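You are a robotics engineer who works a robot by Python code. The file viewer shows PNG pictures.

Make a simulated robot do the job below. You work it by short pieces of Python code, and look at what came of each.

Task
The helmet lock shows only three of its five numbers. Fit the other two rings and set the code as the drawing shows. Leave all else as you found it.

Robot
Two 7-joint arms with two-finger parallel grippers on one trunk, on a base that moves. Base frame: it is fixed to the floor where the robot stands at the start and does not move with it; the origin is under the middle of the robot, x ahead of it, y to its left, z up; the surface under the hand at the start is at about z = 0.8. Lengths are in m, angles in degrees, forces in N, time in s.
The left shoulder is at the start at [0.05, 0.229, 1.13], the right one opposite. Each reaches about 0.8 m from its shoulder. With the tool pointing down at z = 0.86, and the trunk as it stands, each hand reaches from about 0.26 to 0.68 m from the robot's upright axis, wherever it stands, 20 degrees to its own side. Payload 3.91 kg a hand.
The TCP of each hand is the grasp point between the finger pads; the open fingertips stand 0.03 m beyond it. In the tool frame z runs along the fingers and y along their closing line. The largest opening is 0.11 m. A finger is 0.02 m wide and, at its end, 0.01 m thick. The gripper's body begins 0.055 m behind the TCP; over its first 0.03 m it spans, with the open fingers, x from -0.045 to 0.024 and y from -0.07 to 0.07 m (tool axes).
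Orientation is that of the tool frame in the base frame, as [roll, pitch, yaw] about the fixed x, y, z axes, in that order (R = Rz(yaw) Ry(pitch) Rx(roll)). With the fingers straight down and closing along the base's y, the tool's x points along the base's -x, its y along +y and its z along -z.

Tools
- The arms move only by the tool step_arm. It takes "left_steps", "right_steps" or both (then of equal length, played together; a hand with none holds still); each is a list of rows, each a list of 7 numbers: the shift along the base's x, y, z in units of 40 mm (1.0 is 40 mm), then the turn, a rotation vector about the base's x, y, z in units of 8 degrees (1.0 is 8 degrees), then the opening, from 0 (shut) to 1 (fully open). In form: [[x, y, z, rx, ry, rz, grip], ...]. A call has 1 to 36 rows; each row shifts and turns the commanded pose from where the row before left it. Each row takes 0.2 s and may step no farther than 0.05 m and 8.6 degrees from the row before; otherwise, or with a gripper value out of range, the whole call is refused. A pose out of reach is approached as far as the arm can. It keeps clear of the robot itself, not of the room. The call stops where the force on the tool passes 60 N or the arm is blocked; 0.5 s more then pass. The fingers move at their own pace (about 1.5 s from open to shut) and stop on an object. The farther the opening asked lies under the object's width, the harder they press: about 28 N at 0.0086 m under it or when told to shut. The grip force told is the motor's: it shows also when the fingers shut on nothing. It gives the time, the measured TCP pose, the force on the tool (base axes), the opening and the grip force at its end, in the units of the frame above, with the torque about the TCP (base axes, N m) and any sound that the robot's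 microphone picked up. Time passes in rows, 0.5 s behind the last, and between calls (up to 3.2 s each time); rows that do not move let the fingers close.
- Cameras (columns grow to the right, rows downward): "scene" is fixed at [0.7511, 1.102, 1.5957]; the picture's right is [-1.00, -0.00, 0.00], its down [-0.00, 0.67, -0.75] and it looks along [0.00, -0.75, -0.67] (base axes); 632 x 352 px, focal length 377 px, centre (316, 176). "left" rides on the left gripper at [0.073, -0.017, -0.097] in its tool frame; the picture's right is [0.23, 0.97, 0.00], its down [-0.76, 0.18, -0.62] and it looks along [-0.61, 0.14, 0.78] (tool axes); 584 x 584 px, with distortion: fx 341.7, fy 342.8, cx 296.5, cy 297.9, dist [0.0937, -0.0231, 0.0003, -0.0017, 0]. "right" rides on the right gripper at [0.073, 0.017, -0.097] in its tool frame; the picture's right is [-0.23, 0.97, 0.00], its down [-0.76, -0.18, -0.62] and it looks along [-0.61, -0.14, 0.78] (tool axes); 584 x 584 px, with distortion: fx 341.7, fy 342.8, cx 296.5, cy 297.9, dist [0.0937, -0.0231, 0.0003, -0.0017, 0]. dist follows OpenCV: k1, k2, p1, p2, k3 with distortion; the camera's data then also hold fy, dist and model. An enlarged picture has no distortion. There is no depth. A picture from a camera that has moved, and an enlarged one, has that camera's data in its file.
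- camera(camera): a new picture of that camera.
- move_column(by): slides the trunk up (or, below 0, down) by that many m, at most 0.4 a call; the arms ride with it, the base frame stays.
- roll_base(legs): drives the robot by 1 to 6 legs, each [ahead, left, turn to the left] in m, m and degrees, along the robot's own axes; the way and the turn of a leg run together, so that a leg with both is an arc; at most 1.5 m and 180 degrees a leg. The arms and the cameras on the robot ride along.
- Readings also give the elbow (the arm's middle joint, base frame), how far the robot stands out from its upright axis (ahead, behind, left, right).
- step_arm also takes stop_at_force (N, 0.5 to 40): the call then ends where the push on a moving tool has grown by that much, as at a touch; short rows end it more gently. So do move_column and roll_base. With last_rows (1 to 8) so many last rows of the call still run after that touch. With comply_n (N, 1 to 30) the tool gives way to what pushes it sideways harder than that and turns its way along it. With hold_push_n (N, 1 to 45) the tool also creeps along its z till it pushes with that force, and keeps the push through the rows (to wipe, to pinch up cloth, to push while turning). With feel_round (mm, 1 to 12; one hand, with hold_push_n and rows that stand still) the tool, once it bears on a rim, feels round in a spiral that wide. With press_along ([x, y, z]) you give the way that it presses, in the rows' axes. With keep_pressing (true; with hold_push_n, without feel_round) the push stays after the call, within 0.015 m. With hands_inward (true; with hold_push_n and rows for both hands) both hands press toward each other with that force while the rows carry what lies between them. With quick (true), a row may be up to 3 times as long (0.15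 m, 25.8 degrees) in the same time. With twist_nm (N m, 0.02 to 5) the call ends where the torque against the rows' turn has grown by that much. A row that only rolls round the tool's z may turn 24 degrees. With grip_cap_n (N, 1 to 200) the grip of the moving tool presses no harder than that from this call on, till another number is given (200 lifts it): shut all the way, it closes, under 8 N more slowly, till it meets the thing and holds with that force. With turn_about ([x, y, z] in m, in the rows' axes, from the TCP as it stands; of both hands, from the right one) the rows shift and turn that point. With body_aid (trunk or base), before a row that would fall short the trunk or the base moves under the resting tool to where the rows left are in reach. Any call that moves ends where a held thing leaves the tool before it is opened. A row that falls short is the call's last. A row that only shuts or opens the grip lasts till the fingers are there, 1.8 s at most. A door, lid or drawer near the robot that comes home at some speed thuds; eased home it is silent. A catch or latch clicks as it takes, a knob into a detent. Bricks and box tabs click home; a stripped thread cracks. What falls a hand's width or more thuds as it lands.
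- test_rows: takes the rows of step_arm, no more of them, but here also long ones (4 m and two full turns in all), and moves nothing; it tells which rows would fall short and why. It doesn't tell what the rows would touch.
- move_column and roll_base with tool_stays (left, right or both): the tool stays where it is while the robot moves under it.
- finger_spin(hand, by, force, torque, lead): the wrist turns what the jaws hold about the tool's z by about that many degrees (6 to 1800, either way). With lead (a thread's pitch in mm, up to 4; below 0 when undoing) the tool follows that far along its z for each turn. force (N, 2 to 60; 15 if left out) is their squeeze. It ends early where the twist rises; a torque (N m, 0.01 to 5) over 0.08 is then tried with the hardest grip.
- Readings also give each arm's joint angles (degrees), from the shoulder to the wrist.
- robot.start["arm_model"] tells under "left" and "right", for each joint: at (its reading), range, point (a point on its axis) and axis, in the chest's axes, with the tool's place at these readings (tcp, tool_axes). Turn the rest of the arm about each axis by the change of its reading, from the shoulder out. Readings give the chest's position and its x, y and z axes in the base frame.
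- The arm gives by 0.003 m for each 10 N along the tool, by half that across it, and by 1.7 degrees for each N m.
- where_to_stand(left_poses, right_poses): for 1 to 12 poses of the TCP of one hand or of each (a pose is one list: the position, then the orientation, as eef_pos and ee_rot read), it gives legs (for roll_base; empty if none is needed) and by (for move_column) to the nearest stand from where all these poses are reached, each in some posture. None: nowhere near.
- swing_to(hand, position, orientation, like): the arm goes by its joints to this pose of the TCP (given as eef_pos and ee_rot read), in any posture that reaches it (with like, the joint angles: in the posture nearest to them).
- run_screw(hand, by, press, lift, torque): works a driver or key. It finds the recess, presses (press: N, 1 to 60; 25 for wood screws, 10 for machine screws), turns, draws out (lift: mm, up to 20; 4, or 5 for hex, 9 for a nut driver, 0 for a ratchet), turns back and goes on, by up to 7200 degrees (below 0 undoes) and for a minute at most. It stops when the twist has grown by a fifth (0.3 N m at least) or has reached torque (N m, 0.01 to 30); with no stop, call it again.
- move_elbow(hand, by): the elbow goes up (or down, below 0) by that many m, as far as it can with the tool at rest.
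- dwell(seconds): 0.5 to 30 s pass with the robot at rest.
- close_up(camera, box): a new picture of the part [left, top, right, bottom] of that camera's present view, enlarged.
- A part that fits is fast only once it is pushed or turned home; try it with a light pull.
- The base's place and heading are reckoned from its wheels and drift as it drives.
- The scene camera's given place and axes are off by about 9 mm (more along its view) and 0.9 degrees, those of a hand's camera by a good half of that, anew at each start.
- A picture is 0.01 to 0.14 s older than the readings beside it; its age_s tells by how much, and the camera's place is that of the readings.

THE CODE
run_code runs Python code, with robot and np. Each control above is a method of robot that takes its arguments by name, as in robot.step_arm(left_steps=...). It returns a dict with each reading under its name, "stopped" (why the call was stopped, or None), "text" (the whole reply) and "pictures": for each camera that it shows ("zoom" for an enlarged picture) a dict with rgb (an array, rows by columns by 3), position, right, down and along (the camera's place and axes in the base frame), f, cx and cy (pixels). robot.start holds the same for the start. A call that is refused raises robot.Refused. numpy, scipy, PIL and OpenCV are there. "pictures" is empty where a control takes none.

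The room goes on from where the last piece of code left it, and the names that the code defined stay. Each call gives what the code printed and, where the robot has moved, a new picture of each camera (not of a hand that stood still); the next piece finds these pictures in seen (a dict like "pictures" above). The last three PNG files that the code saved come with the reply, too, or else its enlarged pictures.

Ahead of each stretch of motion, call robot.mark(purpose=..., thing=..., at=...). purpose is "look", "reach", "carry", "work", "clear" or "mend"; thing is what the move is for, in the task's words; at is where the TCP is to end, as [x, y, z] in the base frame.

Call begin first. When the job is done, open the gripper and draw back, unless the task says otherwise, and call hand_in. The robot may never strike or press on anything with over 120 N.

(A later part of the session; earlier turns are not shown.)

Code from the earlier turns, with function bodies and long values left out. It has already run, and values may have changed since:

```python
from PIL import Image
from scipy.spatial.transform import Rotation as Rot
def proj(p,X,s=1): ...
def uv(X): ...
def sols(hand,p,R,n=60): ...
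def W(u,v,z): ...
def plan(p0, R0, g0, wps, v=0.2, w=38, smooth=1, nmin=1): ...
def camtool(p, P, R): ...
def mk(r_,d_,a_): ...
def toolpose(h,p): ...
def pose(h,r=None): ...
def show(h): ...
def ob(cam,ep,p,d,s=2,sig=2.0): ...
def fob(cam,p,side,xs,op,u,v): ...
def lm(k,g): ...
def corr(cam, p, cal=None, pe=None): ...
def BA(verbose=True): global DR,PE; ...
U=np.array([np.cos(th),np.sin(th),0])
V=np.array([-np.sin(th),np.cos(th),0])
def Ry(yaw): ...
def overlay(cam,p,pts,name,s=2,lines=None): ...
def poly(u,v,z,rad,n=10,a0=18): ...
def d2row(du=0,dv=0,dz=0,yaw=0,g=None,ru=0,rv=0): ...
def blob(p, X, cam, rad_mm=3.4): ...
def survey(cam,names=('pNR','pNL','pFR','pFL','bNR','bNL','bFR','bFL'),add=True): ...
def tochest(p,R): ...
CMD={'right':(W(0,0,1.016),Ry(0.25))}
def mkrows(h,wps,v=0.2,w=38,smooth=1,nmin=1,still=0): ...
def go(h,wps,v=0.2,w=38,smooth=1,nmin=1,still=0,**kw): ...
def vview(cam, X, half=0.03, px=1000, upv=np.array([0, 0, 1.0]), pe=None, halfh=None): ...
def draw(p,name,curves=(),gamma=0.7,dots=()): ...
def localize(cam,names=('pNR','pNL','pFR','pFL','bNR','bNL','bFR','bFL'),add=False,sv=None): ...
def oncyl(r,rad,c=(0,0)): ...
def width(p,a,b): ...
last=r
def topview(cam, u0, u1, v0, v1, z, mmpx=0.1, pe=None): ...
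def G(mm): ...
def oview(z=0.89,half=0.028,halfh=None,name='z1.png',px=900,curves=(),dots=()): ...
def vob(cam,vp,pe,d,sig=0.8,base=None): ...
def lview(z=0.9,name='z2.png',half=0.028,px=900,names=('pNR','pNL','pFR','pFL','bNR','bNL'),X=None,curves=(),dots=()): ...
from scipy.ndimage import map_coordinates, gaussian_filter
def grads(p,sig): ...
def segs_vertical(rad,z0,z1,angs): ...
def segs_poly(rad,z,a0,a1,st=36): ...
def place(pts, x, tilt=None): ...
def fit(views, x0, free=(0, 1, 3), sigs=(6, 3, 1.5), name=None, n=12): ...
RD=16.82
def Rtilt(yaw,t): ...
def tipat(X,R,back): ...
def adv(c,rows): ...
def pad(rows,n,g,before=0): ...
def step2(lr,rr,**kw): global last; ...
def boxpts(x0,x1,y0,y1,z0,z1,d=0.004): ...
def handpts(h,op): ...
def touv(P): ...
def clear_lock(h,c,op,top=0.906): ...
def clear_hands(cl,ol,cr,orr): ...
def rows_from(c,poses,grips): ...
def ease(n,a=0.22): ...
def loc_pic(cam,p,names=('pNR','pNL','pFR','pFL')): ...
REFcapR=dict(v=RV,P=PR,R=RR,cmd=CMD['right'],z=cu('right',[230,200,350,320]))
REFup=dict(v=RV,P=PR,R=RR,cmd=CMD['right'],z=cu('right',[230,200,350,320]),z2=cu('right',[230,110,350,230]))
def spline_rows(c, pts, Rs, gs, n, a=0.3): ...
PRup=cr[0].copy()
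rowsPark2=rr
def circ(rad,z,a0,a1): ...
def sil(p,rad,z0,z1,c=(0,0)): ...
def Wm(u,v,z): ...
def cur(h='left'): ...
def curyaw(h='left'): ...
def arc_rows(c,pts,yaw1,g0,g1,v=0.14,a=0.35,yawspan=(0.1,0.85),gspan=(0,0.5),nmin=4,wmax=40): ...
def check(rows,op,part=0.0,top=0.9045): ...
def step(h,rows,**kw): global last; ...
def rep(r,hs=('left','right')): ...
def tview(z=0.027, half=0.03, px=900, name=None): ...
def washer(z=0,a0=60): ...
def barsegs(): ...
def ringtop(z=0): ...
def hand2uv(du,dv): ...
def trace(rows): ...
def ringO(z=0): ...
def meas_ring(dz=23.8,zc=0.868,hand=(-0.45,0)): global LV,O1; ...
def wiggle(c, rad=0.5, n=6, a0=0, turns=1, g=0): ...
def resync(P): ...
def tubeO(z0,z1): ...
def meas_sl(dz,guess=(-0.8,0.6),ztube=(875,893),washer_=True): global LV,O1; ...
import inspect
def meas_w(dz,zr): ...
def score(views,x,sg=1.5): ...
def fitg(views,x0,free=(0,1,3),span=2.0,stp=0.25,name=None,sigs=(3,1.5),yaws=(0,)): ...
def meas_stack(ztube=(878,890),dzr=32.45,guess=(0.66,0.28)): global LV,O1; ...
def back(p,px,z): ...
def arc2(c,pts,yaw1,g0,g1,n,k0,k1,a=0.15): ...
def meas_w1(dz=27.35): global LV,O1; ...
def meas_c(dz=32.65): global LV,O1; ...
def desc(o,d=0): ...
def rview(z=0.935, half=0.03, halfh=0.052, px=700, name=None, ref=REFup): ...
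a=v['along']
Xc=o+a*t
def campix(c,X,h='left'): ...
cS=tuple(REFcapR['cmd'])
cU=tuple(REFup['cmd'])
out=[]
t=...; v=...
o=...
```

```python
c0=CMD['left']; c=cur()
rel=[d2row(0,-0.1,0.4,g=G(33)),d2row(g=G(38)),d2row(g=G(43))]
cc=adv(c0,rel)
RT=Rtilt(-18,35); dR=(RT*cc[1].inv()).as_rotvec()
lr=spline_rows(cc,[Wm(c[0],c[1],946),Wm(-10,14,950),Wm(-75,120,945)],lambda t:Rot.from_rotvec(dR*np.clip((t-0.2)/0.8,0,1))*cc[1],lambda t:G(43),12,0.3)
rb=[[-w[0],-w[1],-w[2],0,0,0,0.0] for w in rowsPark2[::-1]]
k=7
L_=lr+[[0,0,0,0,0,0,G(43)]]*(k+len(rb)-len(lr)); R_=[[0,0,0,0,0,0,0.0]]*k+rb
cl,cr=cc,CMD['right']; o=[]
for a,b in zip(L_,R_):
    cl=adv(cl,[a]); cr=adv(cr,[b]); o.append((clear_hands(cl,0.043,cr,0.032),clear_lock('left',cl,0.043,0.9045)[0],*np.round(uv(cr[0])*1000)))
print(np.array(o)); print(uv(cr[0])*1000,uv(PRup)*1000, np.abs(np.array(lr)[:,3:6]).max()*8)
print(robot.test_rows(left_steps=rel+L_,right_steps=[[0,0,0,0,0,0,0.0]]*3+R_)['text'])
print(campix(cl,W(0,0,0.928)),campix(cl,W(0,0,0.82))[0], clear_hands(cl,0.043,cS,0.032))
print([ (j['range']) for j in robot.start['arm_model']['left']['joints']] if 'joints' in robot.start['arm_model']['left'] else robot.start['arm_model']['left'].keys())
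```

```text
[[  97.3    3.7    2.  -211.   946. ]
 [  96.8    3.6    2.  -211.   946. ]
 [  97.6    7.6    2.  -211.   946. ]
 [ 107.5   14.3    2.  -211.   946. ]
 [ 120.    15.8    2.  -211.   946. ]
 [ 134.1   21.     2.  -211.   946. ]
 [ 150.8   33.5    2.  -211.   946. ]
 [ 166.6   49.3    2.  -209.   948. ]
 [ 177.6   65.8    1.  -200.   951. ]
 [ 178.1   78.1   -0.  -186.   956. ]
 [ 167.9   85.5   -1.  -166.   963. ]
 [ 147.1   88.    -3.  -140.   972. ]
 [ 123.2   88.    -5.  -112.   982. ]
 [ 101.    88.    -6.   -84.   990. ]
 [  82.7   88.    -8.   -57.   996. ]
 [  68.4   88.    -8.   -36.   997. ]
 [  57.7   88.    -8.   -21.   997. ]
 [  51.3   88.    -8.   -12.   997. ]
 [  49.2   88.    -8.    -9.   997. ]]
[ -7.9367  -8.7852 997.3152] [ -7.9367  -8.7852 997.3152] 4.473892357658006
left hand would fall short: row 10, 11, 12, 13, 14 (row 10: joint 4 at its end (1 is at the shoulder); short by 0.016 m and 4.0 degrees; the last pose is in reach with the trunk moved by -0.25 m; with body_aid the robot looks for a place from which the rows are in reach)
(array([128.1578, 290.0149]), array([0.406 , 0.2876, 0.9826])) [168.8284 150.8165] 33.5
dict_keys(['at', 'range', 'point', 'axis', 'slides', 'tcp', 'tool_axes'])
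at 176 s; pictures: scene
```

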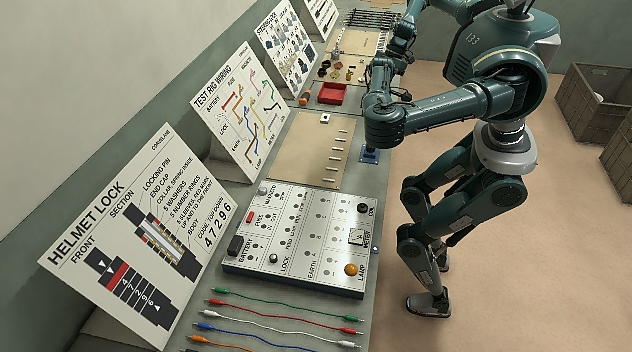

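```python
def leftrows(yaw,t,u,v,z,n=12):
    RT=Rtilt(yaw,t); dR=(RT*cc[1].inv()).as_rotvec()
    return spline_rows(cc,[Wm(c[0],c[1],946),Wm(u*0.12,v*0.12,950),Wm(u,v,z)],lambda s:Rot.from_rotvec(dR*np.clip((s-0.2)/0.8,0,1))*cc[1],lambda s:G(43),n,0.3)
for cand in [(-30,28,-30,130,955),(-18,28,-45,135,950),(-30,28,0,130,950),(-30,28,-15,135,945),(-18,20,-60,130,955),(-30,20,-30,135,950),(-40,25,0,135,945)]:
    lr=leftrows(*cand); cl=adv(cc,lr)
    t=robot.test_rows(left_steps=rel+lr)['text']
    p1,o=campix(cl,W(0,0,0.928)); q=uv(o)*1000
    print(cand,np.round(p1),np.round(campix(cl,W(0,0,0.82))[0]),round(np.degrees(np.arctan2(q[1],q[0]))),clear_hands(cl,0.043,cS,0.032),t[:110])
```

```text
(-30, 28, -30, 130, 955) [109. 283.] [158. 149.] 128 31.0 left hand would fall short: row 11, 12, 13, 14 (row 11: joint 4 at its end (1 is at the shoulder); short by 0.
(-18, 28, -45, 135, 950) [ 71. 280.] [130. 142.] 135 29.7 left hand would fall short: row 11, 12, 13, 14 (row 11: joint 4 at its end (1 is at the shoulder); short by 0.
(-30, 28, 0, 130, 950) [ 60. 265.] [125. 118.] 121 35.7 left hand would fall short: row 14 (row 14: joint 4 at its end (1 is at the shoulder); short by 0.008 m and 2.
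(-30, 28, -15, 135, 945) [ 75. 287.] [134. 144.] 124 34.2 left hand would fall short: row 12, 13, 14 (row 12: joint 4 at its end (1 is at the shoulder); short by 0.01 m
(-18, 20, -60, 130, 955) [ 93. 307.] [148. 186.] 138 23.0 left hand would fall short: row 11, 12, 13, 14 (row 11: joint 4 at its end (1 is at the shoulder); short by 0.
(-30, 20, -30, 135, 950) [ 93. 313.] [150. 187.] 126 30.0 left hand would fall short: row 12, 13, 14 (row 12: joint 4 at its end (1 is at the shoulder); short by 0.005 
(-40, 25, 0, 135, 945) [ 88. 301.] [145. 165.] 116 40.3 every row is in reach
at 176 s; pictures: scene
```

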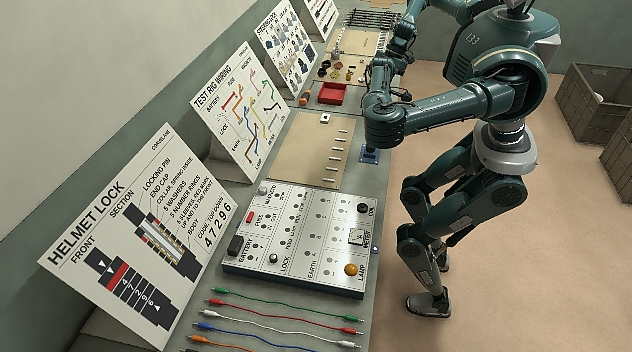

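```python
robot.mark(purpose='clear',thing='red collar',at=list(Wm(-1.15,1.45,917.2)))
r=step('left',rel)
lr=leftrows(-42,25,5,137,941)
k=7
L_=lr+[[0,0,0,0,0,0,G(43)]]*(k+len(rb)-len(lr)); R_=[[0,0,0,0,0,0,0.0]]*k+rb
cl,cr=CMD['left'],CMD['right']; o=[]
for a,b in zip(L_,R_):
    cl=adv(cl,[a]); cr=adv(cr,[b]); o.append((clear_hands(cl,0.043,cr,0.032),*clear_lock('left',cl,0.043,0.9045)))
print(np.min(o,0)); t=robot.test_rows(left_steps=L_,right_steps=R_)['text']; print(t)
if 'every row' in t and np.min(o)>3:
    robot.mark(purpose='carry',thing='end cap with the locking pin back onto the lock',at=list(REFup['cmd'][0]))
    r=step2(L_,R_)
    peR,PRs,RRs=localize('right',('pNR','pNL','pFR','pFL','bNR','bNL','bFR'))
    RV=vview('right',W(0,0,0.915),0.022,700,pe=peR,halfh=0.035); draw(RV,'z1.png')
    peL,_,_=localize('left',('pNR','pNL','pFL','pFR','bNL','bFL'))
    LO=vview('left',W(0,0,0.915),0.022,700,pe=peL,halfh=0.035); draw(LO,'z2.png')
```

```text
t=177.0 left uvz [ -0.2   0.6 918. ] rot [ -0.    0.  -17.7] F [-0.6  0.1  0.5] M [-0.    0.01 -0.02] open 0.0429 gf 0.1
  cmd [ -1.15   1.45 917.2 ] [  0.  -0. -18.]
[51.8  3.6 70.9 84.9 79.1]
every row is in reach
t=181.2 left uvz [  6.2 135.6 940.7] rot [ -8.9 -24.  -41. ] F [-0.3 -0.6 -0.3] M [-0.    0.01  0.02] open 0.0429 gf 0.1
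t=181.2 right uvz [ -7.1  -8.3 998.1] rot [ 13.3 -25.8  52.5] F [ 0.3 -0.3  0. ] M [-0.01 -0.03 -0.02] open 0.0314 gf 28.3
  pNL [1.1 3.5] 1.14;  bNL [0.1 1. ] 0.94;
  seen right [ -5.96  -9.29 997.29] [ 13.36 -25.81  52.44] res 0.1 n 2
  pNR [-7.1 -2.2] 1.25;  pNL [-6.5 -4.6] 1.17;  pFL [-5.4 -1.7] 1.03;  bNL [-2.7 -3.6] 1.08;  bFL [-1.3  2.2] 1.04;
  seen left [  6.33 136.   940.47] [ -8.87 -23.92 -41.  ] res 0.5 n 5
at 181 s; pictures: scene, right, left, z1.png, z2.png
```

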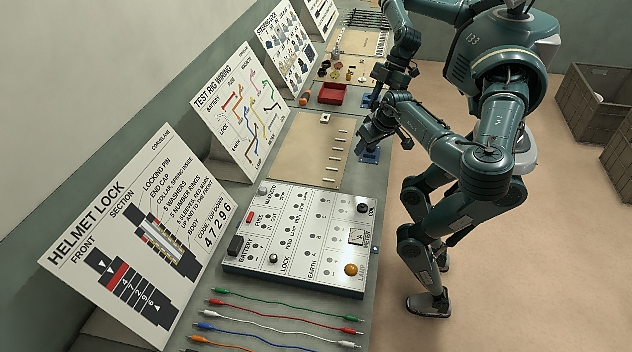

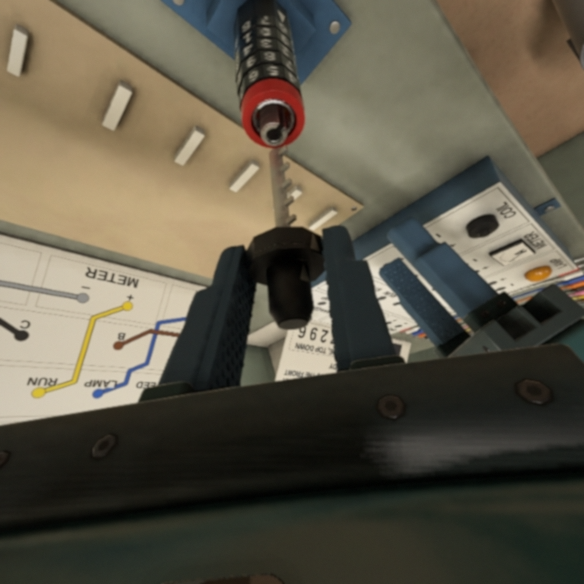

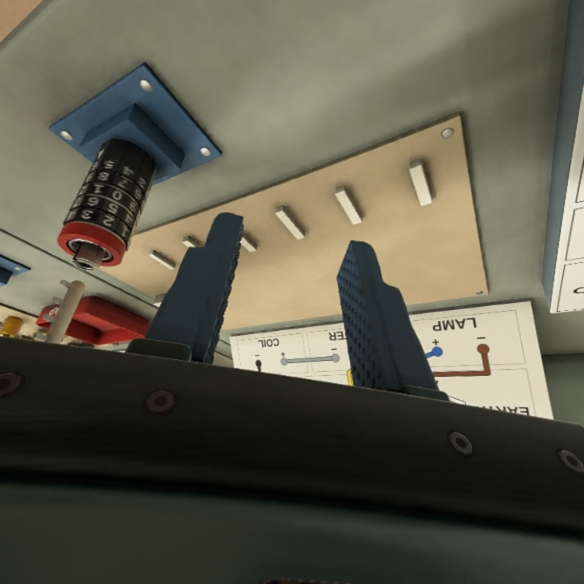

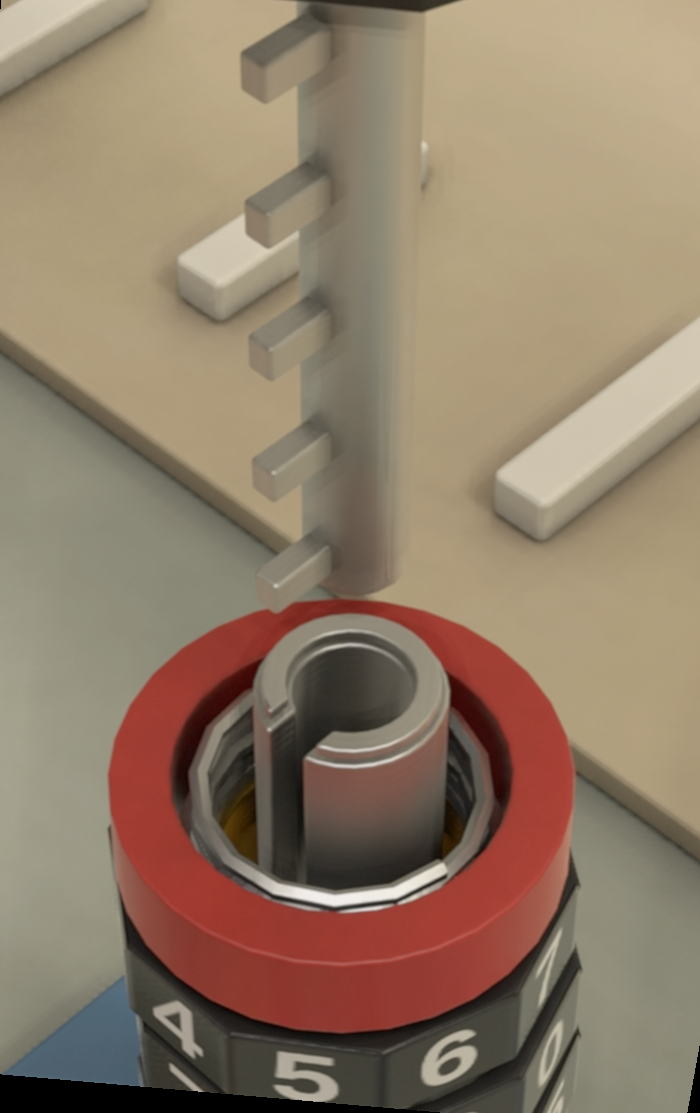

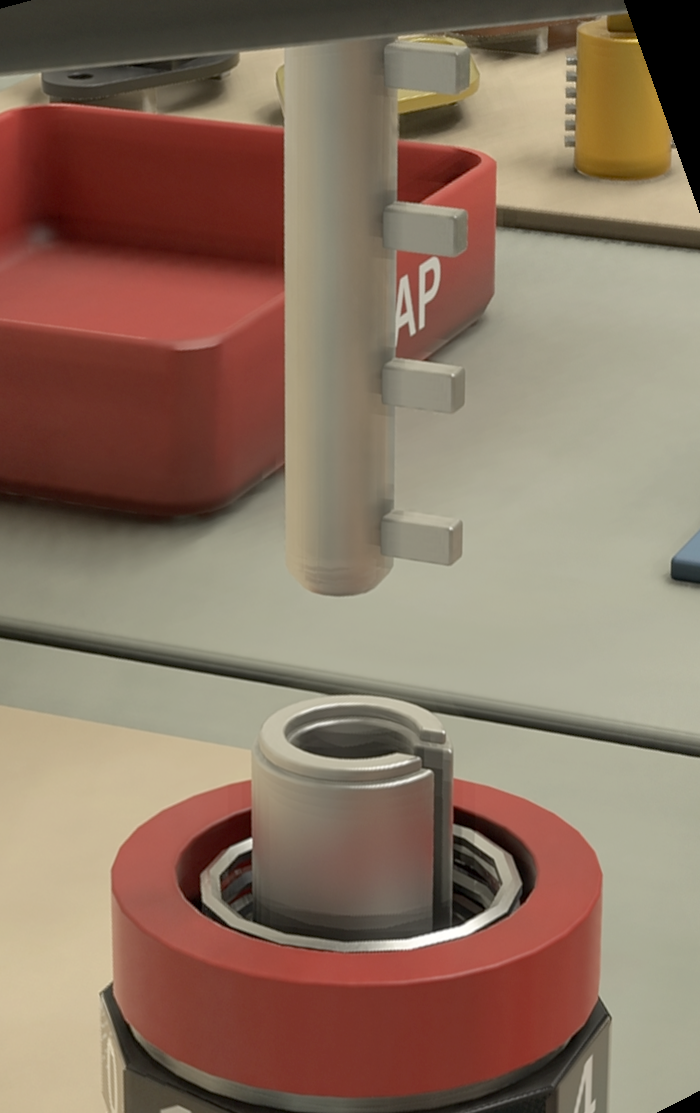

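```python
def edgefit(p,rad,z0,z1,span=2.5):
    # sideways place (mm, along the picture's right) of an upright cylinder near the lock's axis
    rt=np.array([p['right']@U,p['right']@V]); gx,gy=grads(p,1.5); best=[]
    for s in np.arange(-span,span,0.02):
        c_=0
        for sg in(-1,1):
            X=np.array([Wm(*(rt*(s+sg*rad)),z) for z in np.linspace(z0,z1,24)]); a=proj(p,X)
            g=np.array([map_coordinates(gx[k],a.T[::-1],order=1) for k in range(3)]); c_+=np.sqrt(np.sqrt((g*g).sum(0))).mean()
        best.append((c_,s))
    return max(best)[1],rt
def both(zc=0.91,half=0.022,halfh=0.03,px=700):
    global RV,LO,PRs,RRs
    peR,PRs,RRs=localize('right',('pNR','pNL','pFR','pFL','bNR','bNL','bFR'))
    RV=vview('right',W(0,0,zc),half,px,pe=peR,halfh=halfh)
    peL,_,_=localize('left',('pNR','pNL','pFL','pFR','bNL','bFL'))
    LO=vview('left',W(0,0,zc),half,px,pe=peL,halfh=halfh)
    Image.fromarray((255*(np.hstack([RV['rgb'],LO['rgb']])/255.)**0.75).astype(np.uint8)).save('z1.png')
def pinoff(z0,z1,rp=3.33):
    A=[];b=[]
    for p in(RV,LO):
        s,rt=edgefit(p,rp,z0,z1); s0,_=edgefit(p,6.3,897,902); A.append(rt); b.append(s-s0); print('   pin',round(s,2),'tube',round(s0,2))
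    x=np.linalg.solve(A,b); print('pin - tube',np.round(x,2)); return x
pinoff(916,924)
r=step('right',[d2row(-0.25,-0.1,-2.2,g=0),d2row(-0.3,-0.15,-3.2,g=0),d2row(-0.1,-0.05,-2.0,g=0),d2row(dz=-0.8,g=0)])
both(); x=pinoff(908,916)
```

```text
pin 0.38 tube 0.3
   pin -0.68 tube 0.02
pin - tube [0.57 0.44]
t=182.3 right uvz [ -7.4  -8.9 989. ] rot [ 13.3 -25.8  52.5] F [-0.3  1.   0.3] M [-0.02  0.01  0.03] open 0.0314 gf 28.1
  cmd [ -8.59  -9.09 989.12] [ 13.19 -25.88  52.89]
  pNL [ 3.9 -4.3] 1.13;  pFR [ 1.3 -4.6] 1.18;  bNL [ 2.5 -1. ] 0.96;
  seen right [ -7.03  -9.7  988.68] [ 13.33 -25.8   52.45] res 0.1 n 3
  pNR [-6.5 -2.3] 1.25;  pNL [-5.9 -4.6] 1.17;  pFL [-5.1 -1.9] 1.02;  bNL [-2.7 -3.7] 1.09;  bFL [-1.1  1.8] 1.05;
  seen left [  6.28 136.04 940.4 ] [ -8.87 -23.92 -40.99] res 0.5 n 5
   pin 0.0 tube 0.32
   pin 0.5 tube 0.04
pin - tube [-0.49 -0.03]
at 182 s; pictures: scene, right, z1.png
```

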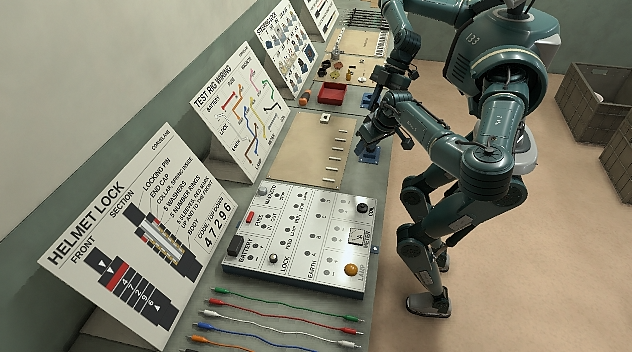

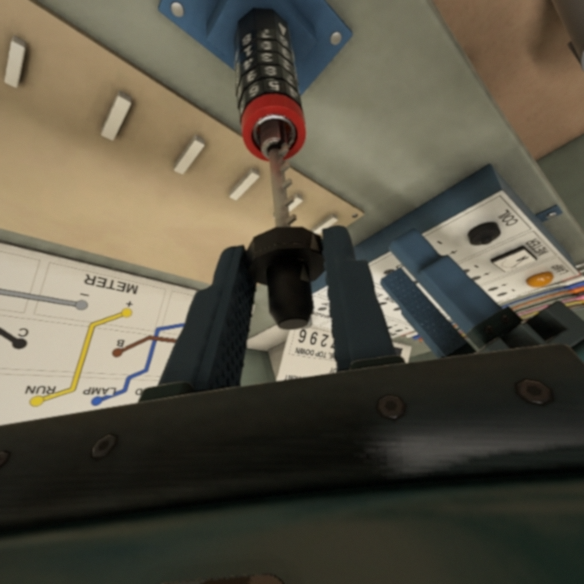

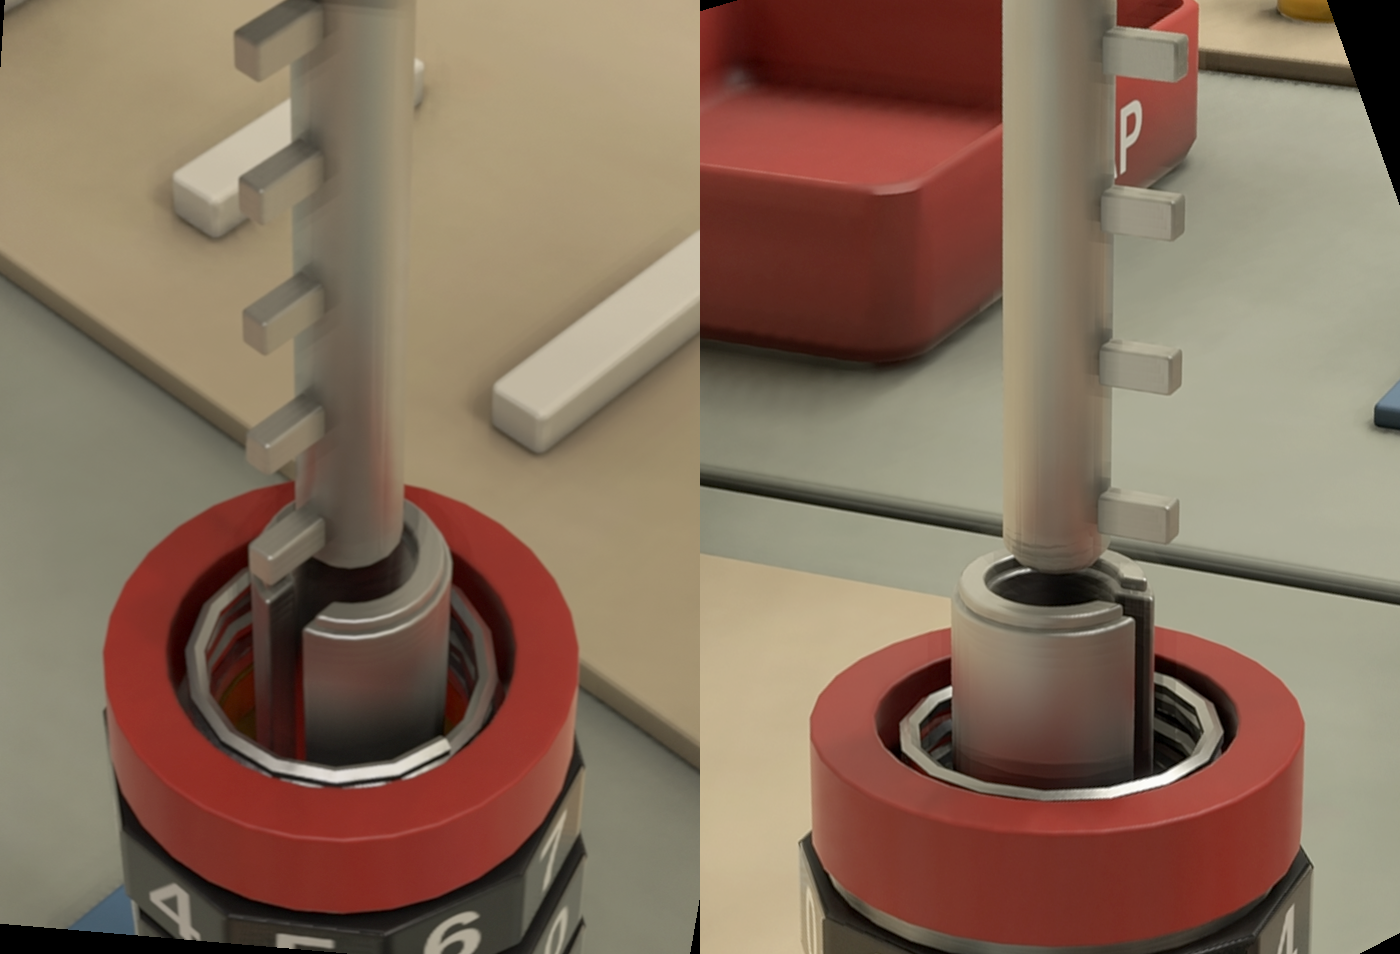

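```python
r=step('right',[d2row(0.45,-0.05,-1.0,g=0),d2row(dz=-1.5,g=0)]+[d2row(dz=-2.2,g=0)]*3,stop_at_force=3)
both(0.92,0.028,0.042); x=pinoff(906,916)
```

```text
t=183.7 right uvz [ -6.4  -9.1 979. ] rot [ 13.3 -25.8  52.5] F [ 0.2  0.7 -0.6] M [0.03 0.01 0.03] open 0.0314 gf 27.7
  cmd [ -8.14  -9.14 980.02] [ 13.19 -25.88  52.89]
  pNL [ 8.1 11.6] 1.12;  pFR [ 9.8 12.8] 1.18;  bNL [3.2 6.1] 0.93;
  seen right [ -6.99  -9.52 979.71] [ 13.29 -25.82  52.45] res 0.4 n 3
  pNR [-6.4 -2.5] 1.24;  pNL [-6. -5.] 1.17;  pFL [-5.  -2.2] 1.03;  bNL [-2.2 -4.2] 1.09;  bFL [-1.   1.8] 1.06;
  seen left [  6.31 135.98 940.42] [ -8.88 -23.92 -41.  ] res 0.5 n 5
   pin -0.02 tube 0.22
   pin 0.3 tube 0.0
pin - tube [-0.33  0.01]
at 184 s; pictures: scene, right, z1.png
```

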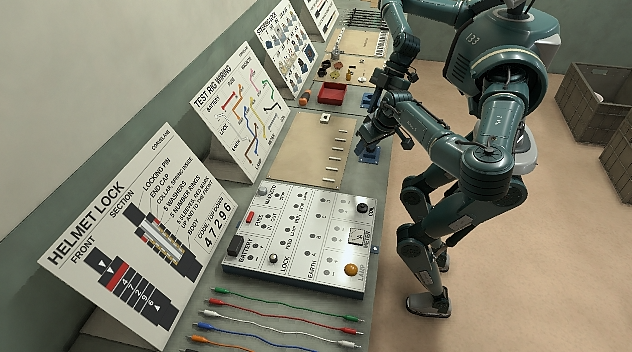

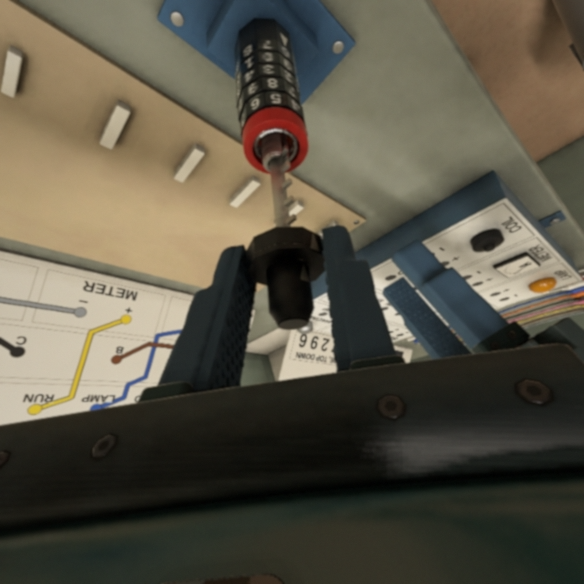

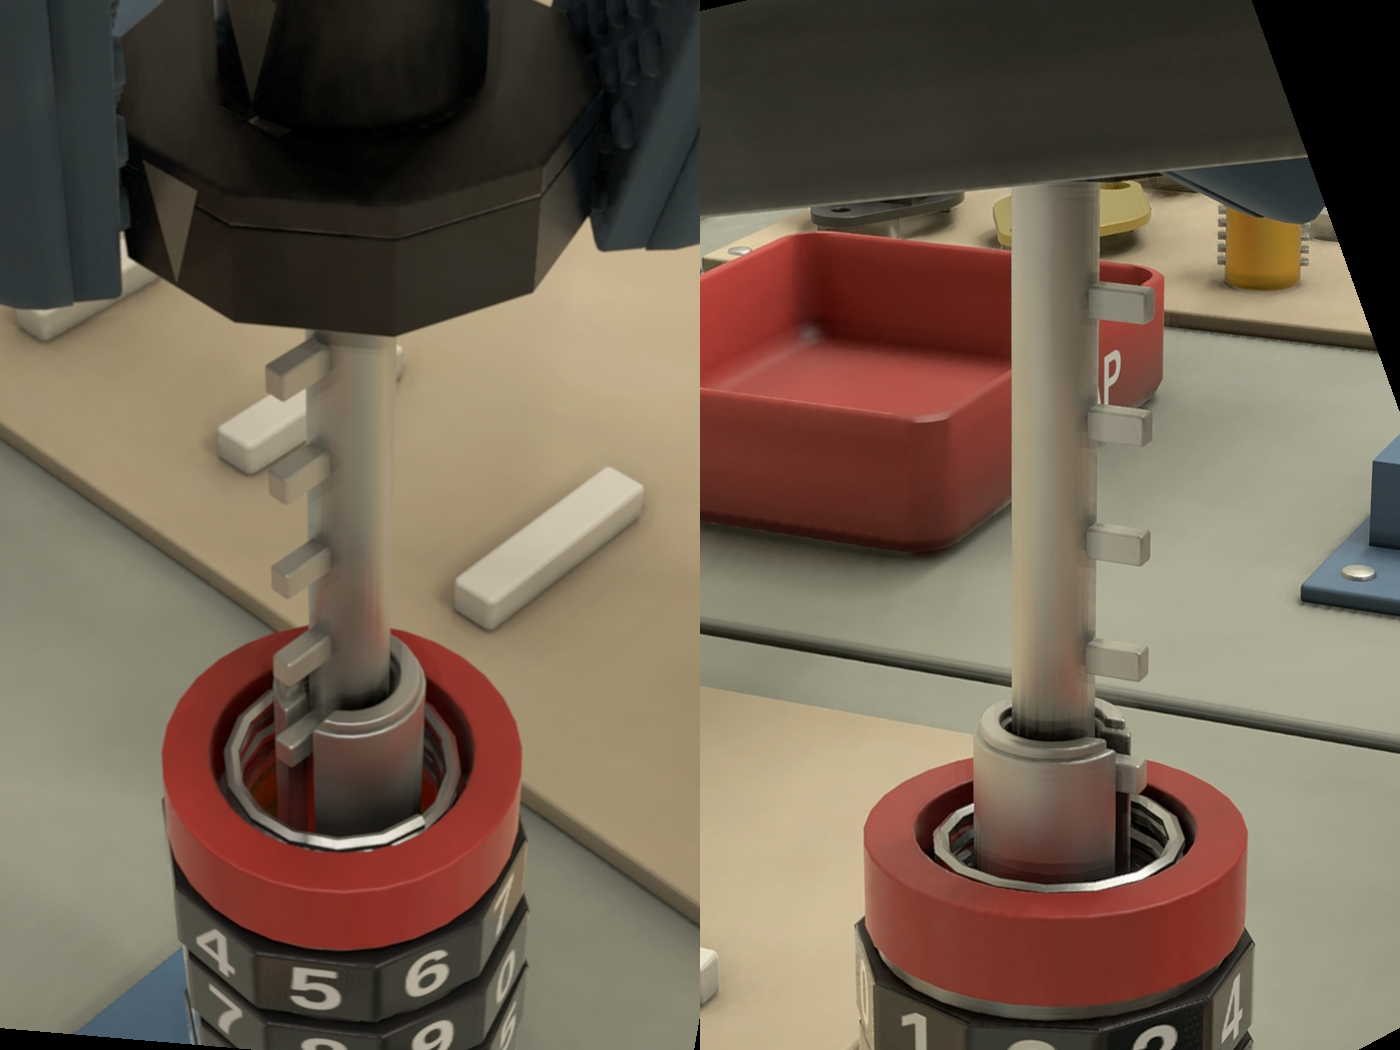

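```python
rows=[d2row(0.3,0.1,-3,g=0)]+[d2row(dz=-4.6,g=0)]*8+[d2row(dz=-3.4,g=0),d2row(dz=-1.8,g=0)]
r=step('right',rows,stop_at_force=4)
both(0.912,0.03,0.042)
```

```text
t=186.3 right uvz [ -6.7  -9.7 935.1] rot [ 13.4 -25.7  52.5] F [ 0.4 -0.3  0.2] M [-0.01  0.01 -0.03] open 0.0314 gf 28.5
  cmd [ -7.84  -9.04 935.02] [ 13.19 -25.88  52.89]
  pNL [ 1.9 14.7] 1.07;  pFR [ 5.7 16. ] 1.14;
  seen right [ -6.36  -9.19 934.24] [ 13.37 -25.84  52.47] res 0.1 n 2
  pNR [-6.4 -2.5] 1.24;  pNL [-6.  -4.9] 1.17;  pFL [-5.  -2.2] 1.03;  bNL [-2.6 -4. ] 1.09;  bFL [-1.1  1.9] 1.08;
  seen left [  6.31 136.02 940.43] [ -8.88 -23.91 -41.  ] res 0.5 n 5
at 186 s; pictures: scene, right, z1.png
```

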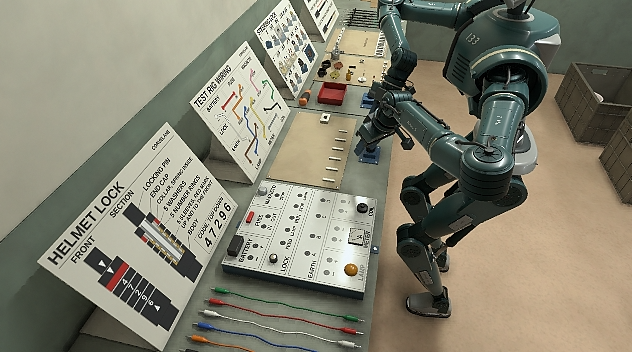

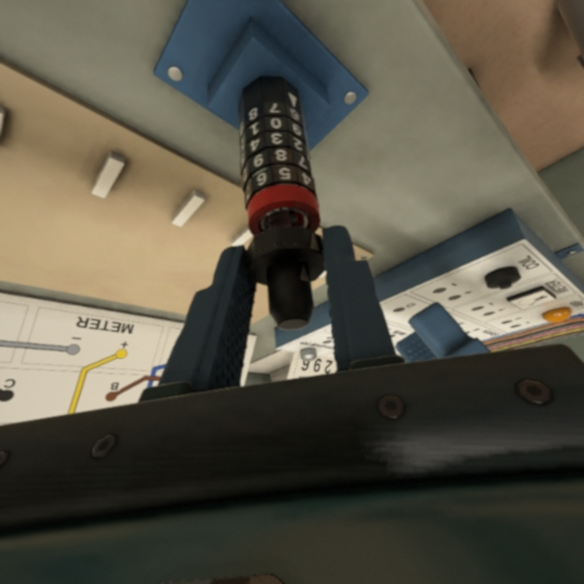

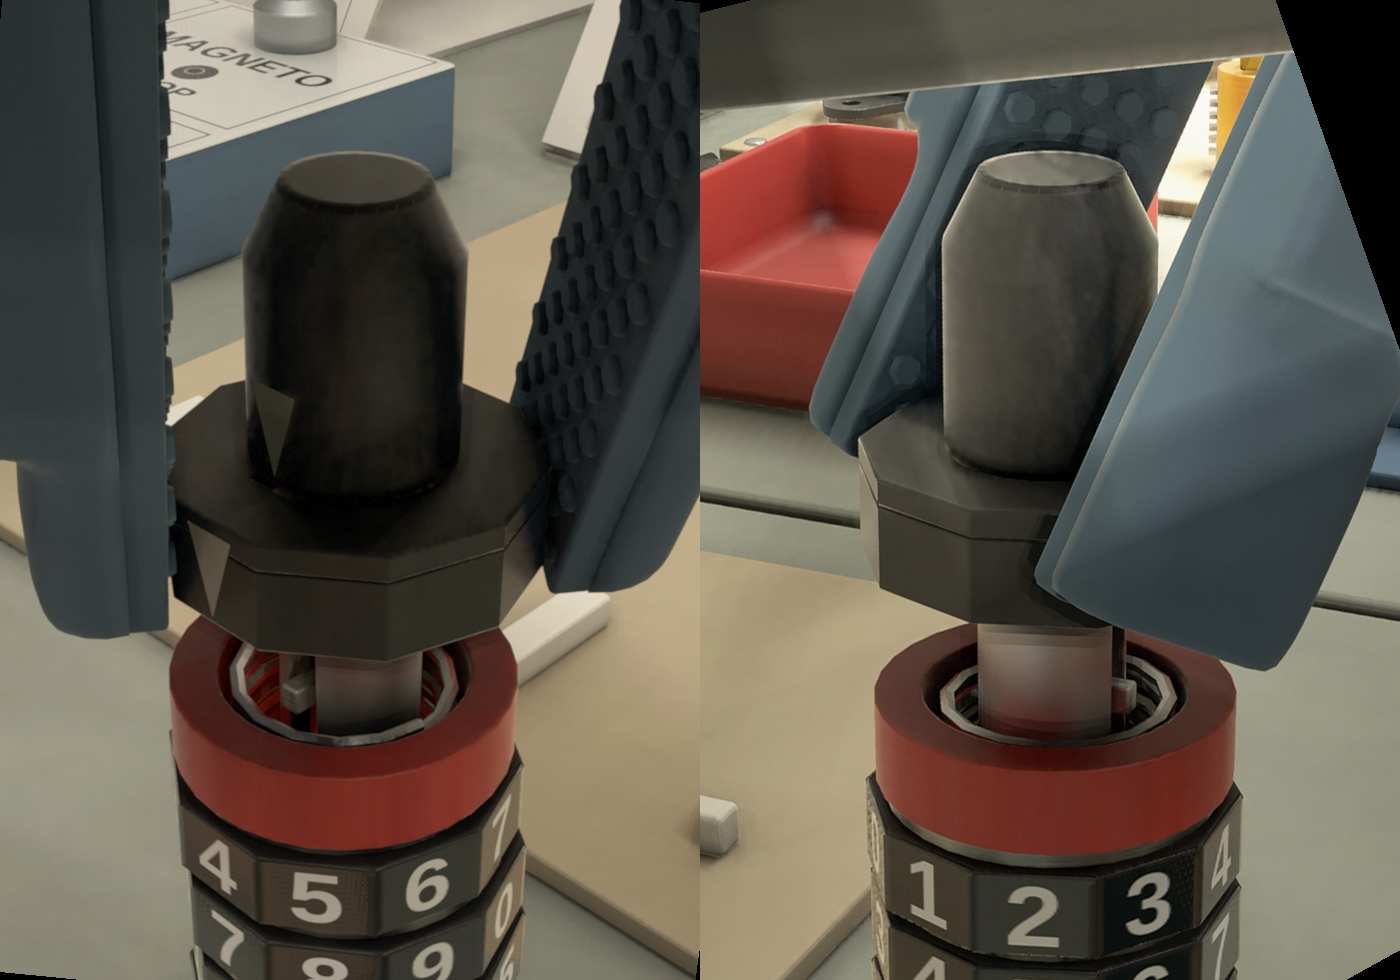

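```python
CAPR=segs_poly(RD,0,162,306)+segs_poly(RD,8,162,306)+segs_vertical(RD,0.5,7.5,(198,234,270))
CAPL=segs_poly(RD,0,18,126)+segs_poly(RD,8,18,126)+segs_vertical(RD,0.5,7.5,(18,54,90))
def capfit(z,name='z2.png'):
    a=fitg([(RV,CAPR)],[0,0,z,0],free=(0,1,2,3),span=1,sigs=(2,1.2)); b=fitg([(LO,CAPL)],[0,0,z,0],free=(0,1,2,3),span=1,sigs=(2,1.2))
    x=fit([(RV,CAPR),(LO,CAPL)],(a+b)/2,free=(0,1,2,3),sigs=(3,1.5),name=name); print('cap R',a,'L',b,'both',x); return x
xcap=capfit(906)
A=[];b=[]
for p in(RV,LO):
    s0,rt=edgefit(p,6.3,895,899); A.append(rt); b.append(s0)
print('tube',b,np.linalg.solve(A,b))
ref=fitg([(REFcapR['v'],CAPR)],[0,0,895.5,0],free=(0,1,3),span=1,sigs=(2,1.2),name='z3.png'); print('ref',ref)
```

```text
score 0.22
   score 0.25
cap R [  2.6372   2.1274 903.3364   0.162 ] L [  4.6666  -9.6822 901.7111   0.4902] both [  3.5127  -4.3317 902.2812   0.2006]
tube [np.float64(-2.5), np.float64(0.020000000000002238)] [-1.0707  2.4428]
   score 0.26
ref [ -0.1053  -0.1362 895.5     -0.247 ]
at 186 s; pictures: z2.png, z3.png
```

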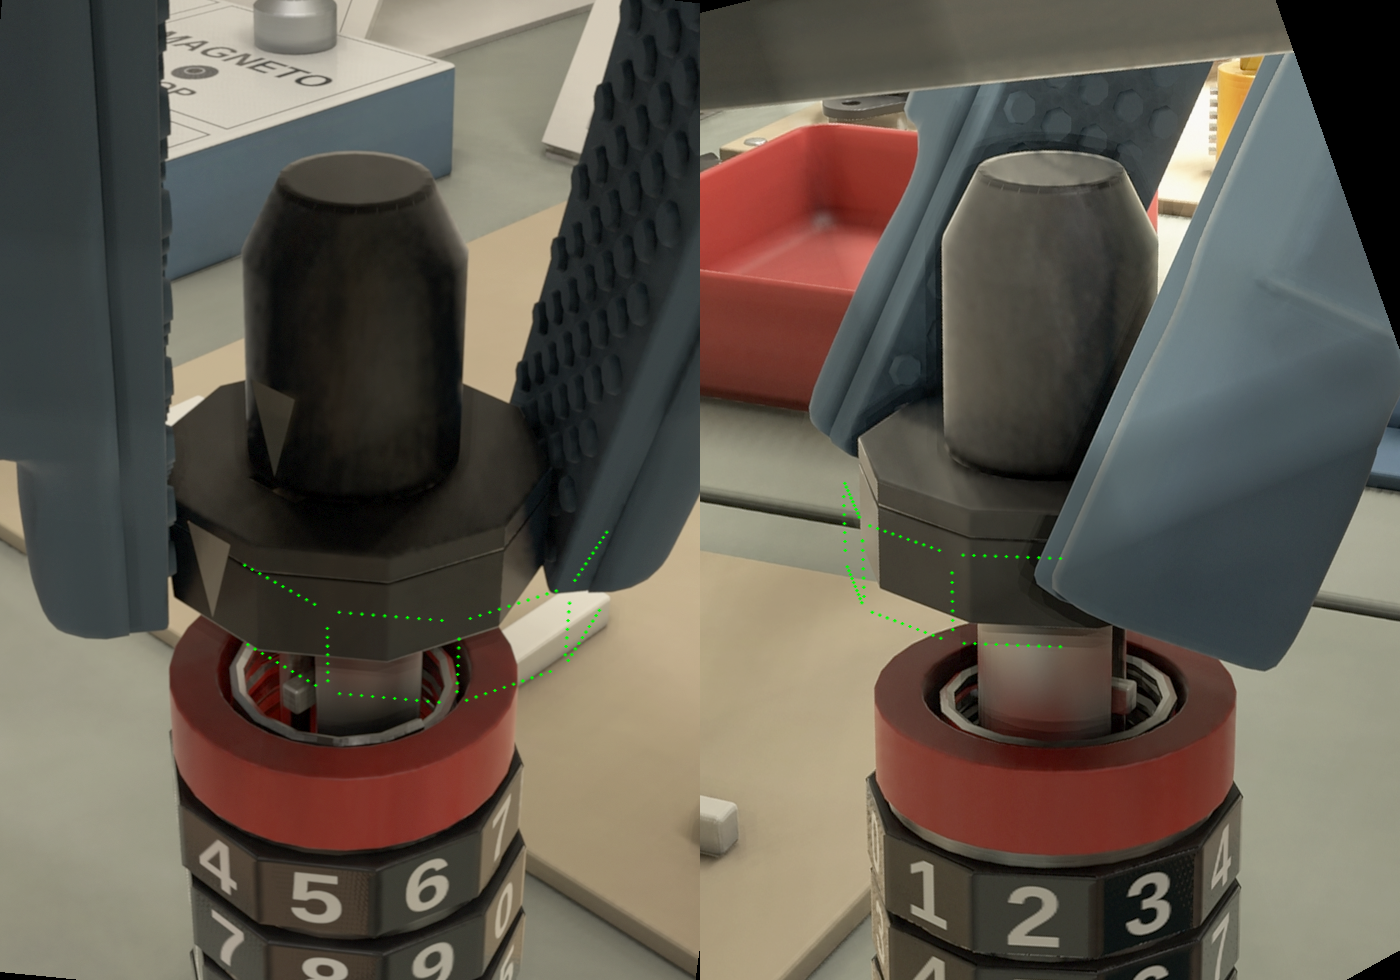

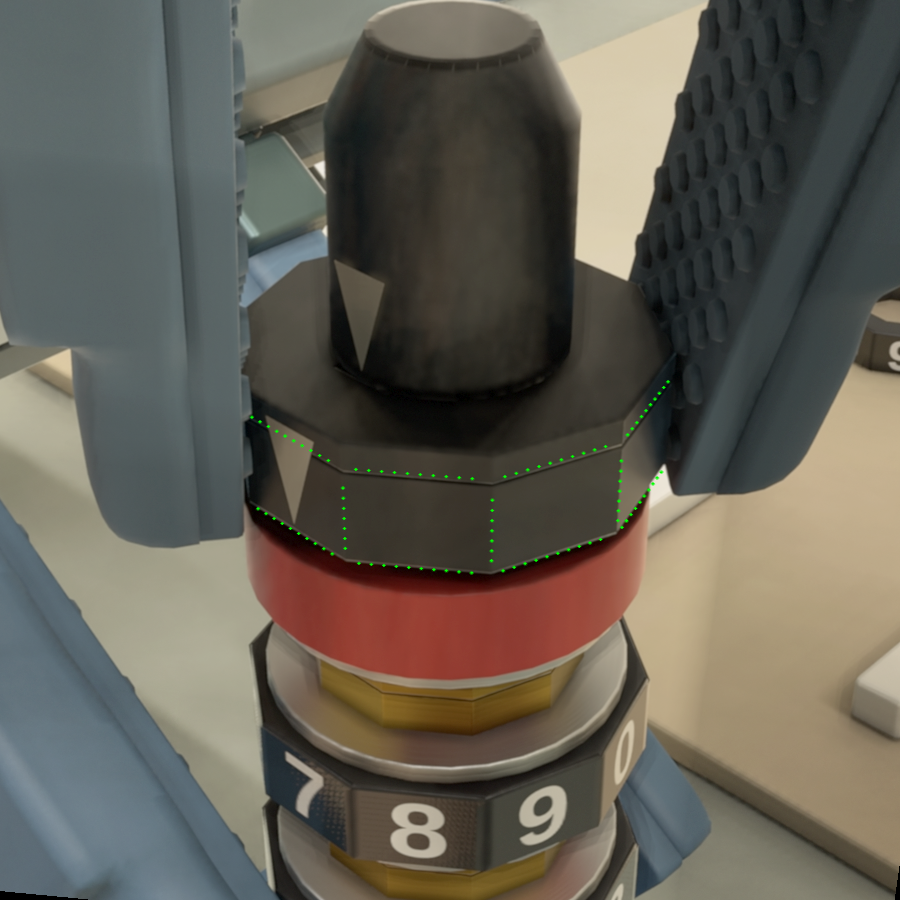

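```python
def capfit(z,name='z2.png'):
    x=fit([(RV,CAPR),(LO,CAPL)],[0,-0.3,z,0],free=(0,1,2,3),sigs=(3,2,1.2),name=name); print('cap',x); return x
xcap=capfit(906.1)
print('R only',fit([(RV,CAPR)],xcap,free=(0,1,3),sigs=(2,1.2)))
print('tube R',edgefit(RV,6.3,893,896.5,span=1.2),'collar R',edgefit(RV,16,887,892,span=1.5)[0])
print('tube L',edgefit(LO,6.3,895,899,span=1.2),'collar L',edgefit(LO,16,887,892,span=1.5)[0])
print('head R',edgefit(RV,9.0,919,932,span=1.5)[0],'head L',edgefit(LO,9.0,929,934,span=1.5)[0])
```

```text
cap [ -0.155   -0.4064 906.3425  -0.427 ]
R only [ -0.2533  -0.4176 906.3425  -0.2121]
tube R (np.float64(0.3200000000000014), array([ 0.6955, -0.7186])) collar R -0.6399999999999992
tube L (np.float64(0.020000000000001128), array([-0.9189, -0.3946])) collar L 0.46000000000000174
head R 0.34000000000000163 head L -0.019999999999998685
at 186 s; pictures: z2.png
```

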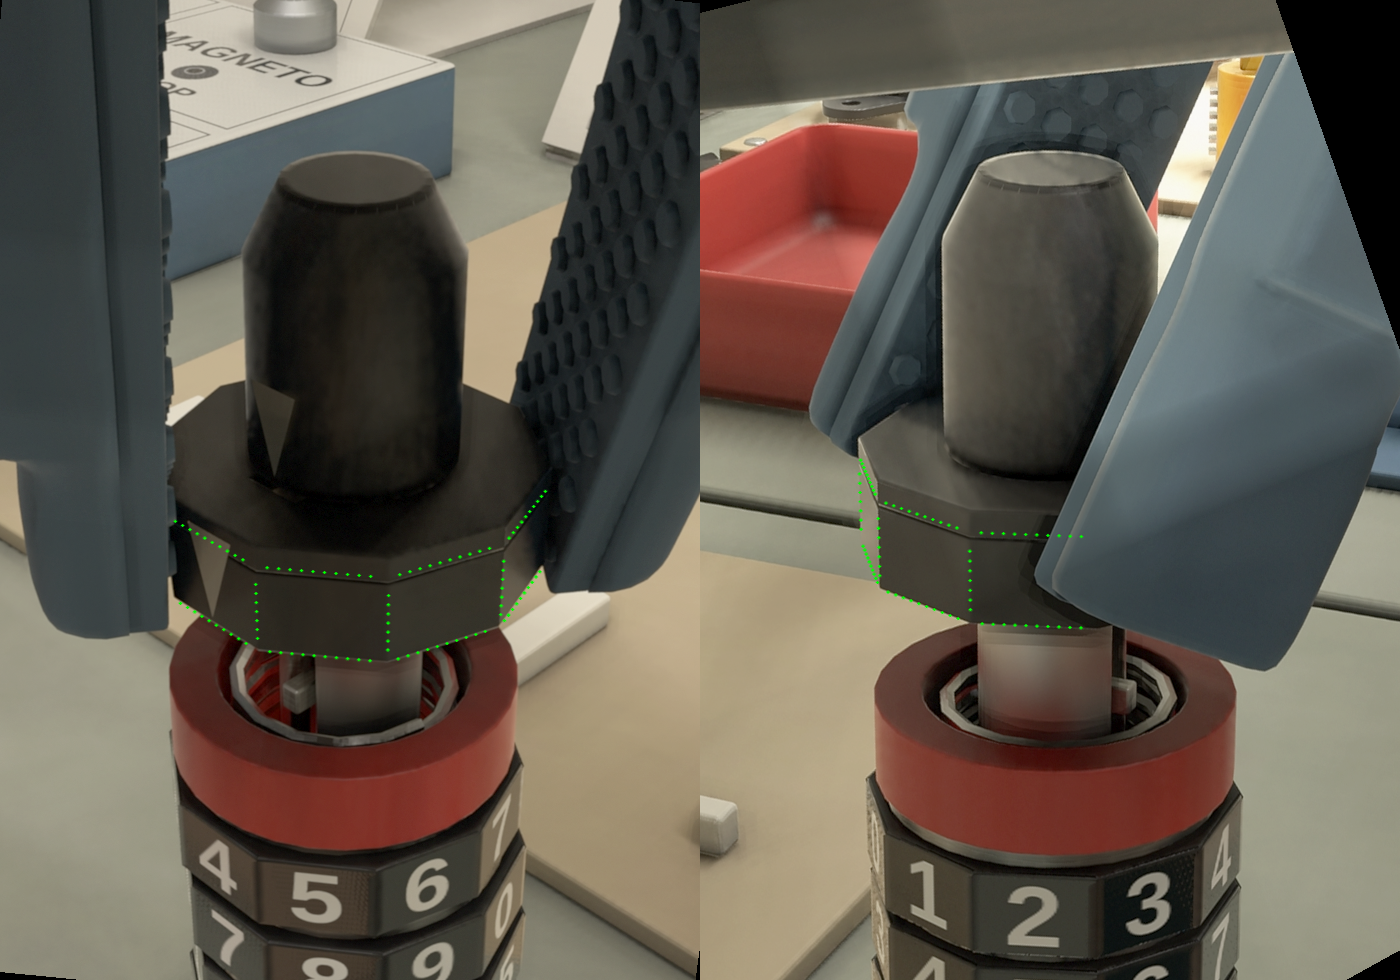

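```python
robot.mark(purpose='work',thing='press the end cap home',at=list(REFcapR['cmd'][0]))
rows=[d2row(0.25,0.08,-1.4,g=0)]+[d2row(dz=-1.3,g=0)]*8
r=step('right',rows,stop_at_force=8)
print([l for l in r['text'].split('\n') if 'sound' in l.lower() or 'click' in l.lower() or 'heard' in l.lower()])
both(0.905,0.03,0.042); xcap=capfit(uv(PRs)[2]*1000-27.9)
```

```text
t=188.4 right uvz [ -7.2  -9.4 923.5] rot [ 13.3 -25.8  52.5] F [-0.  -0.3  1.3] M [-0.01 -0.01  0.03] open 0.0314 gf 27.7
  cmd [ -7.59  -8.96 923.22] [ 13.19 -25.88  52.89]
[]
  pNL [12.7  3.7] 1.05;  pFR [14.2  2.6] 1.13;
  seen right [ -6.19  -9.07 923.57] [ 13.24 -25.9   52.46] res 0.2 n 2
  pNR [-6.7 -2.5] 1.24;  pNL [-6.6 -5. ] 1.16;  pFL [-5.3 -2.2] 1.03;  bNL [-2.4 -3.9] 1.09;  bFL [-1.1  2. ] 1.06;
  seen left [  6.26 136.01 940.47] [ -8.89 -23.93 -41.  ] res 0.5 n 5
cap [  0.0959  -0.2868 895.5509  -0.4956]
at 188 s; pictures: scene, right, z1.png, z2.png
```

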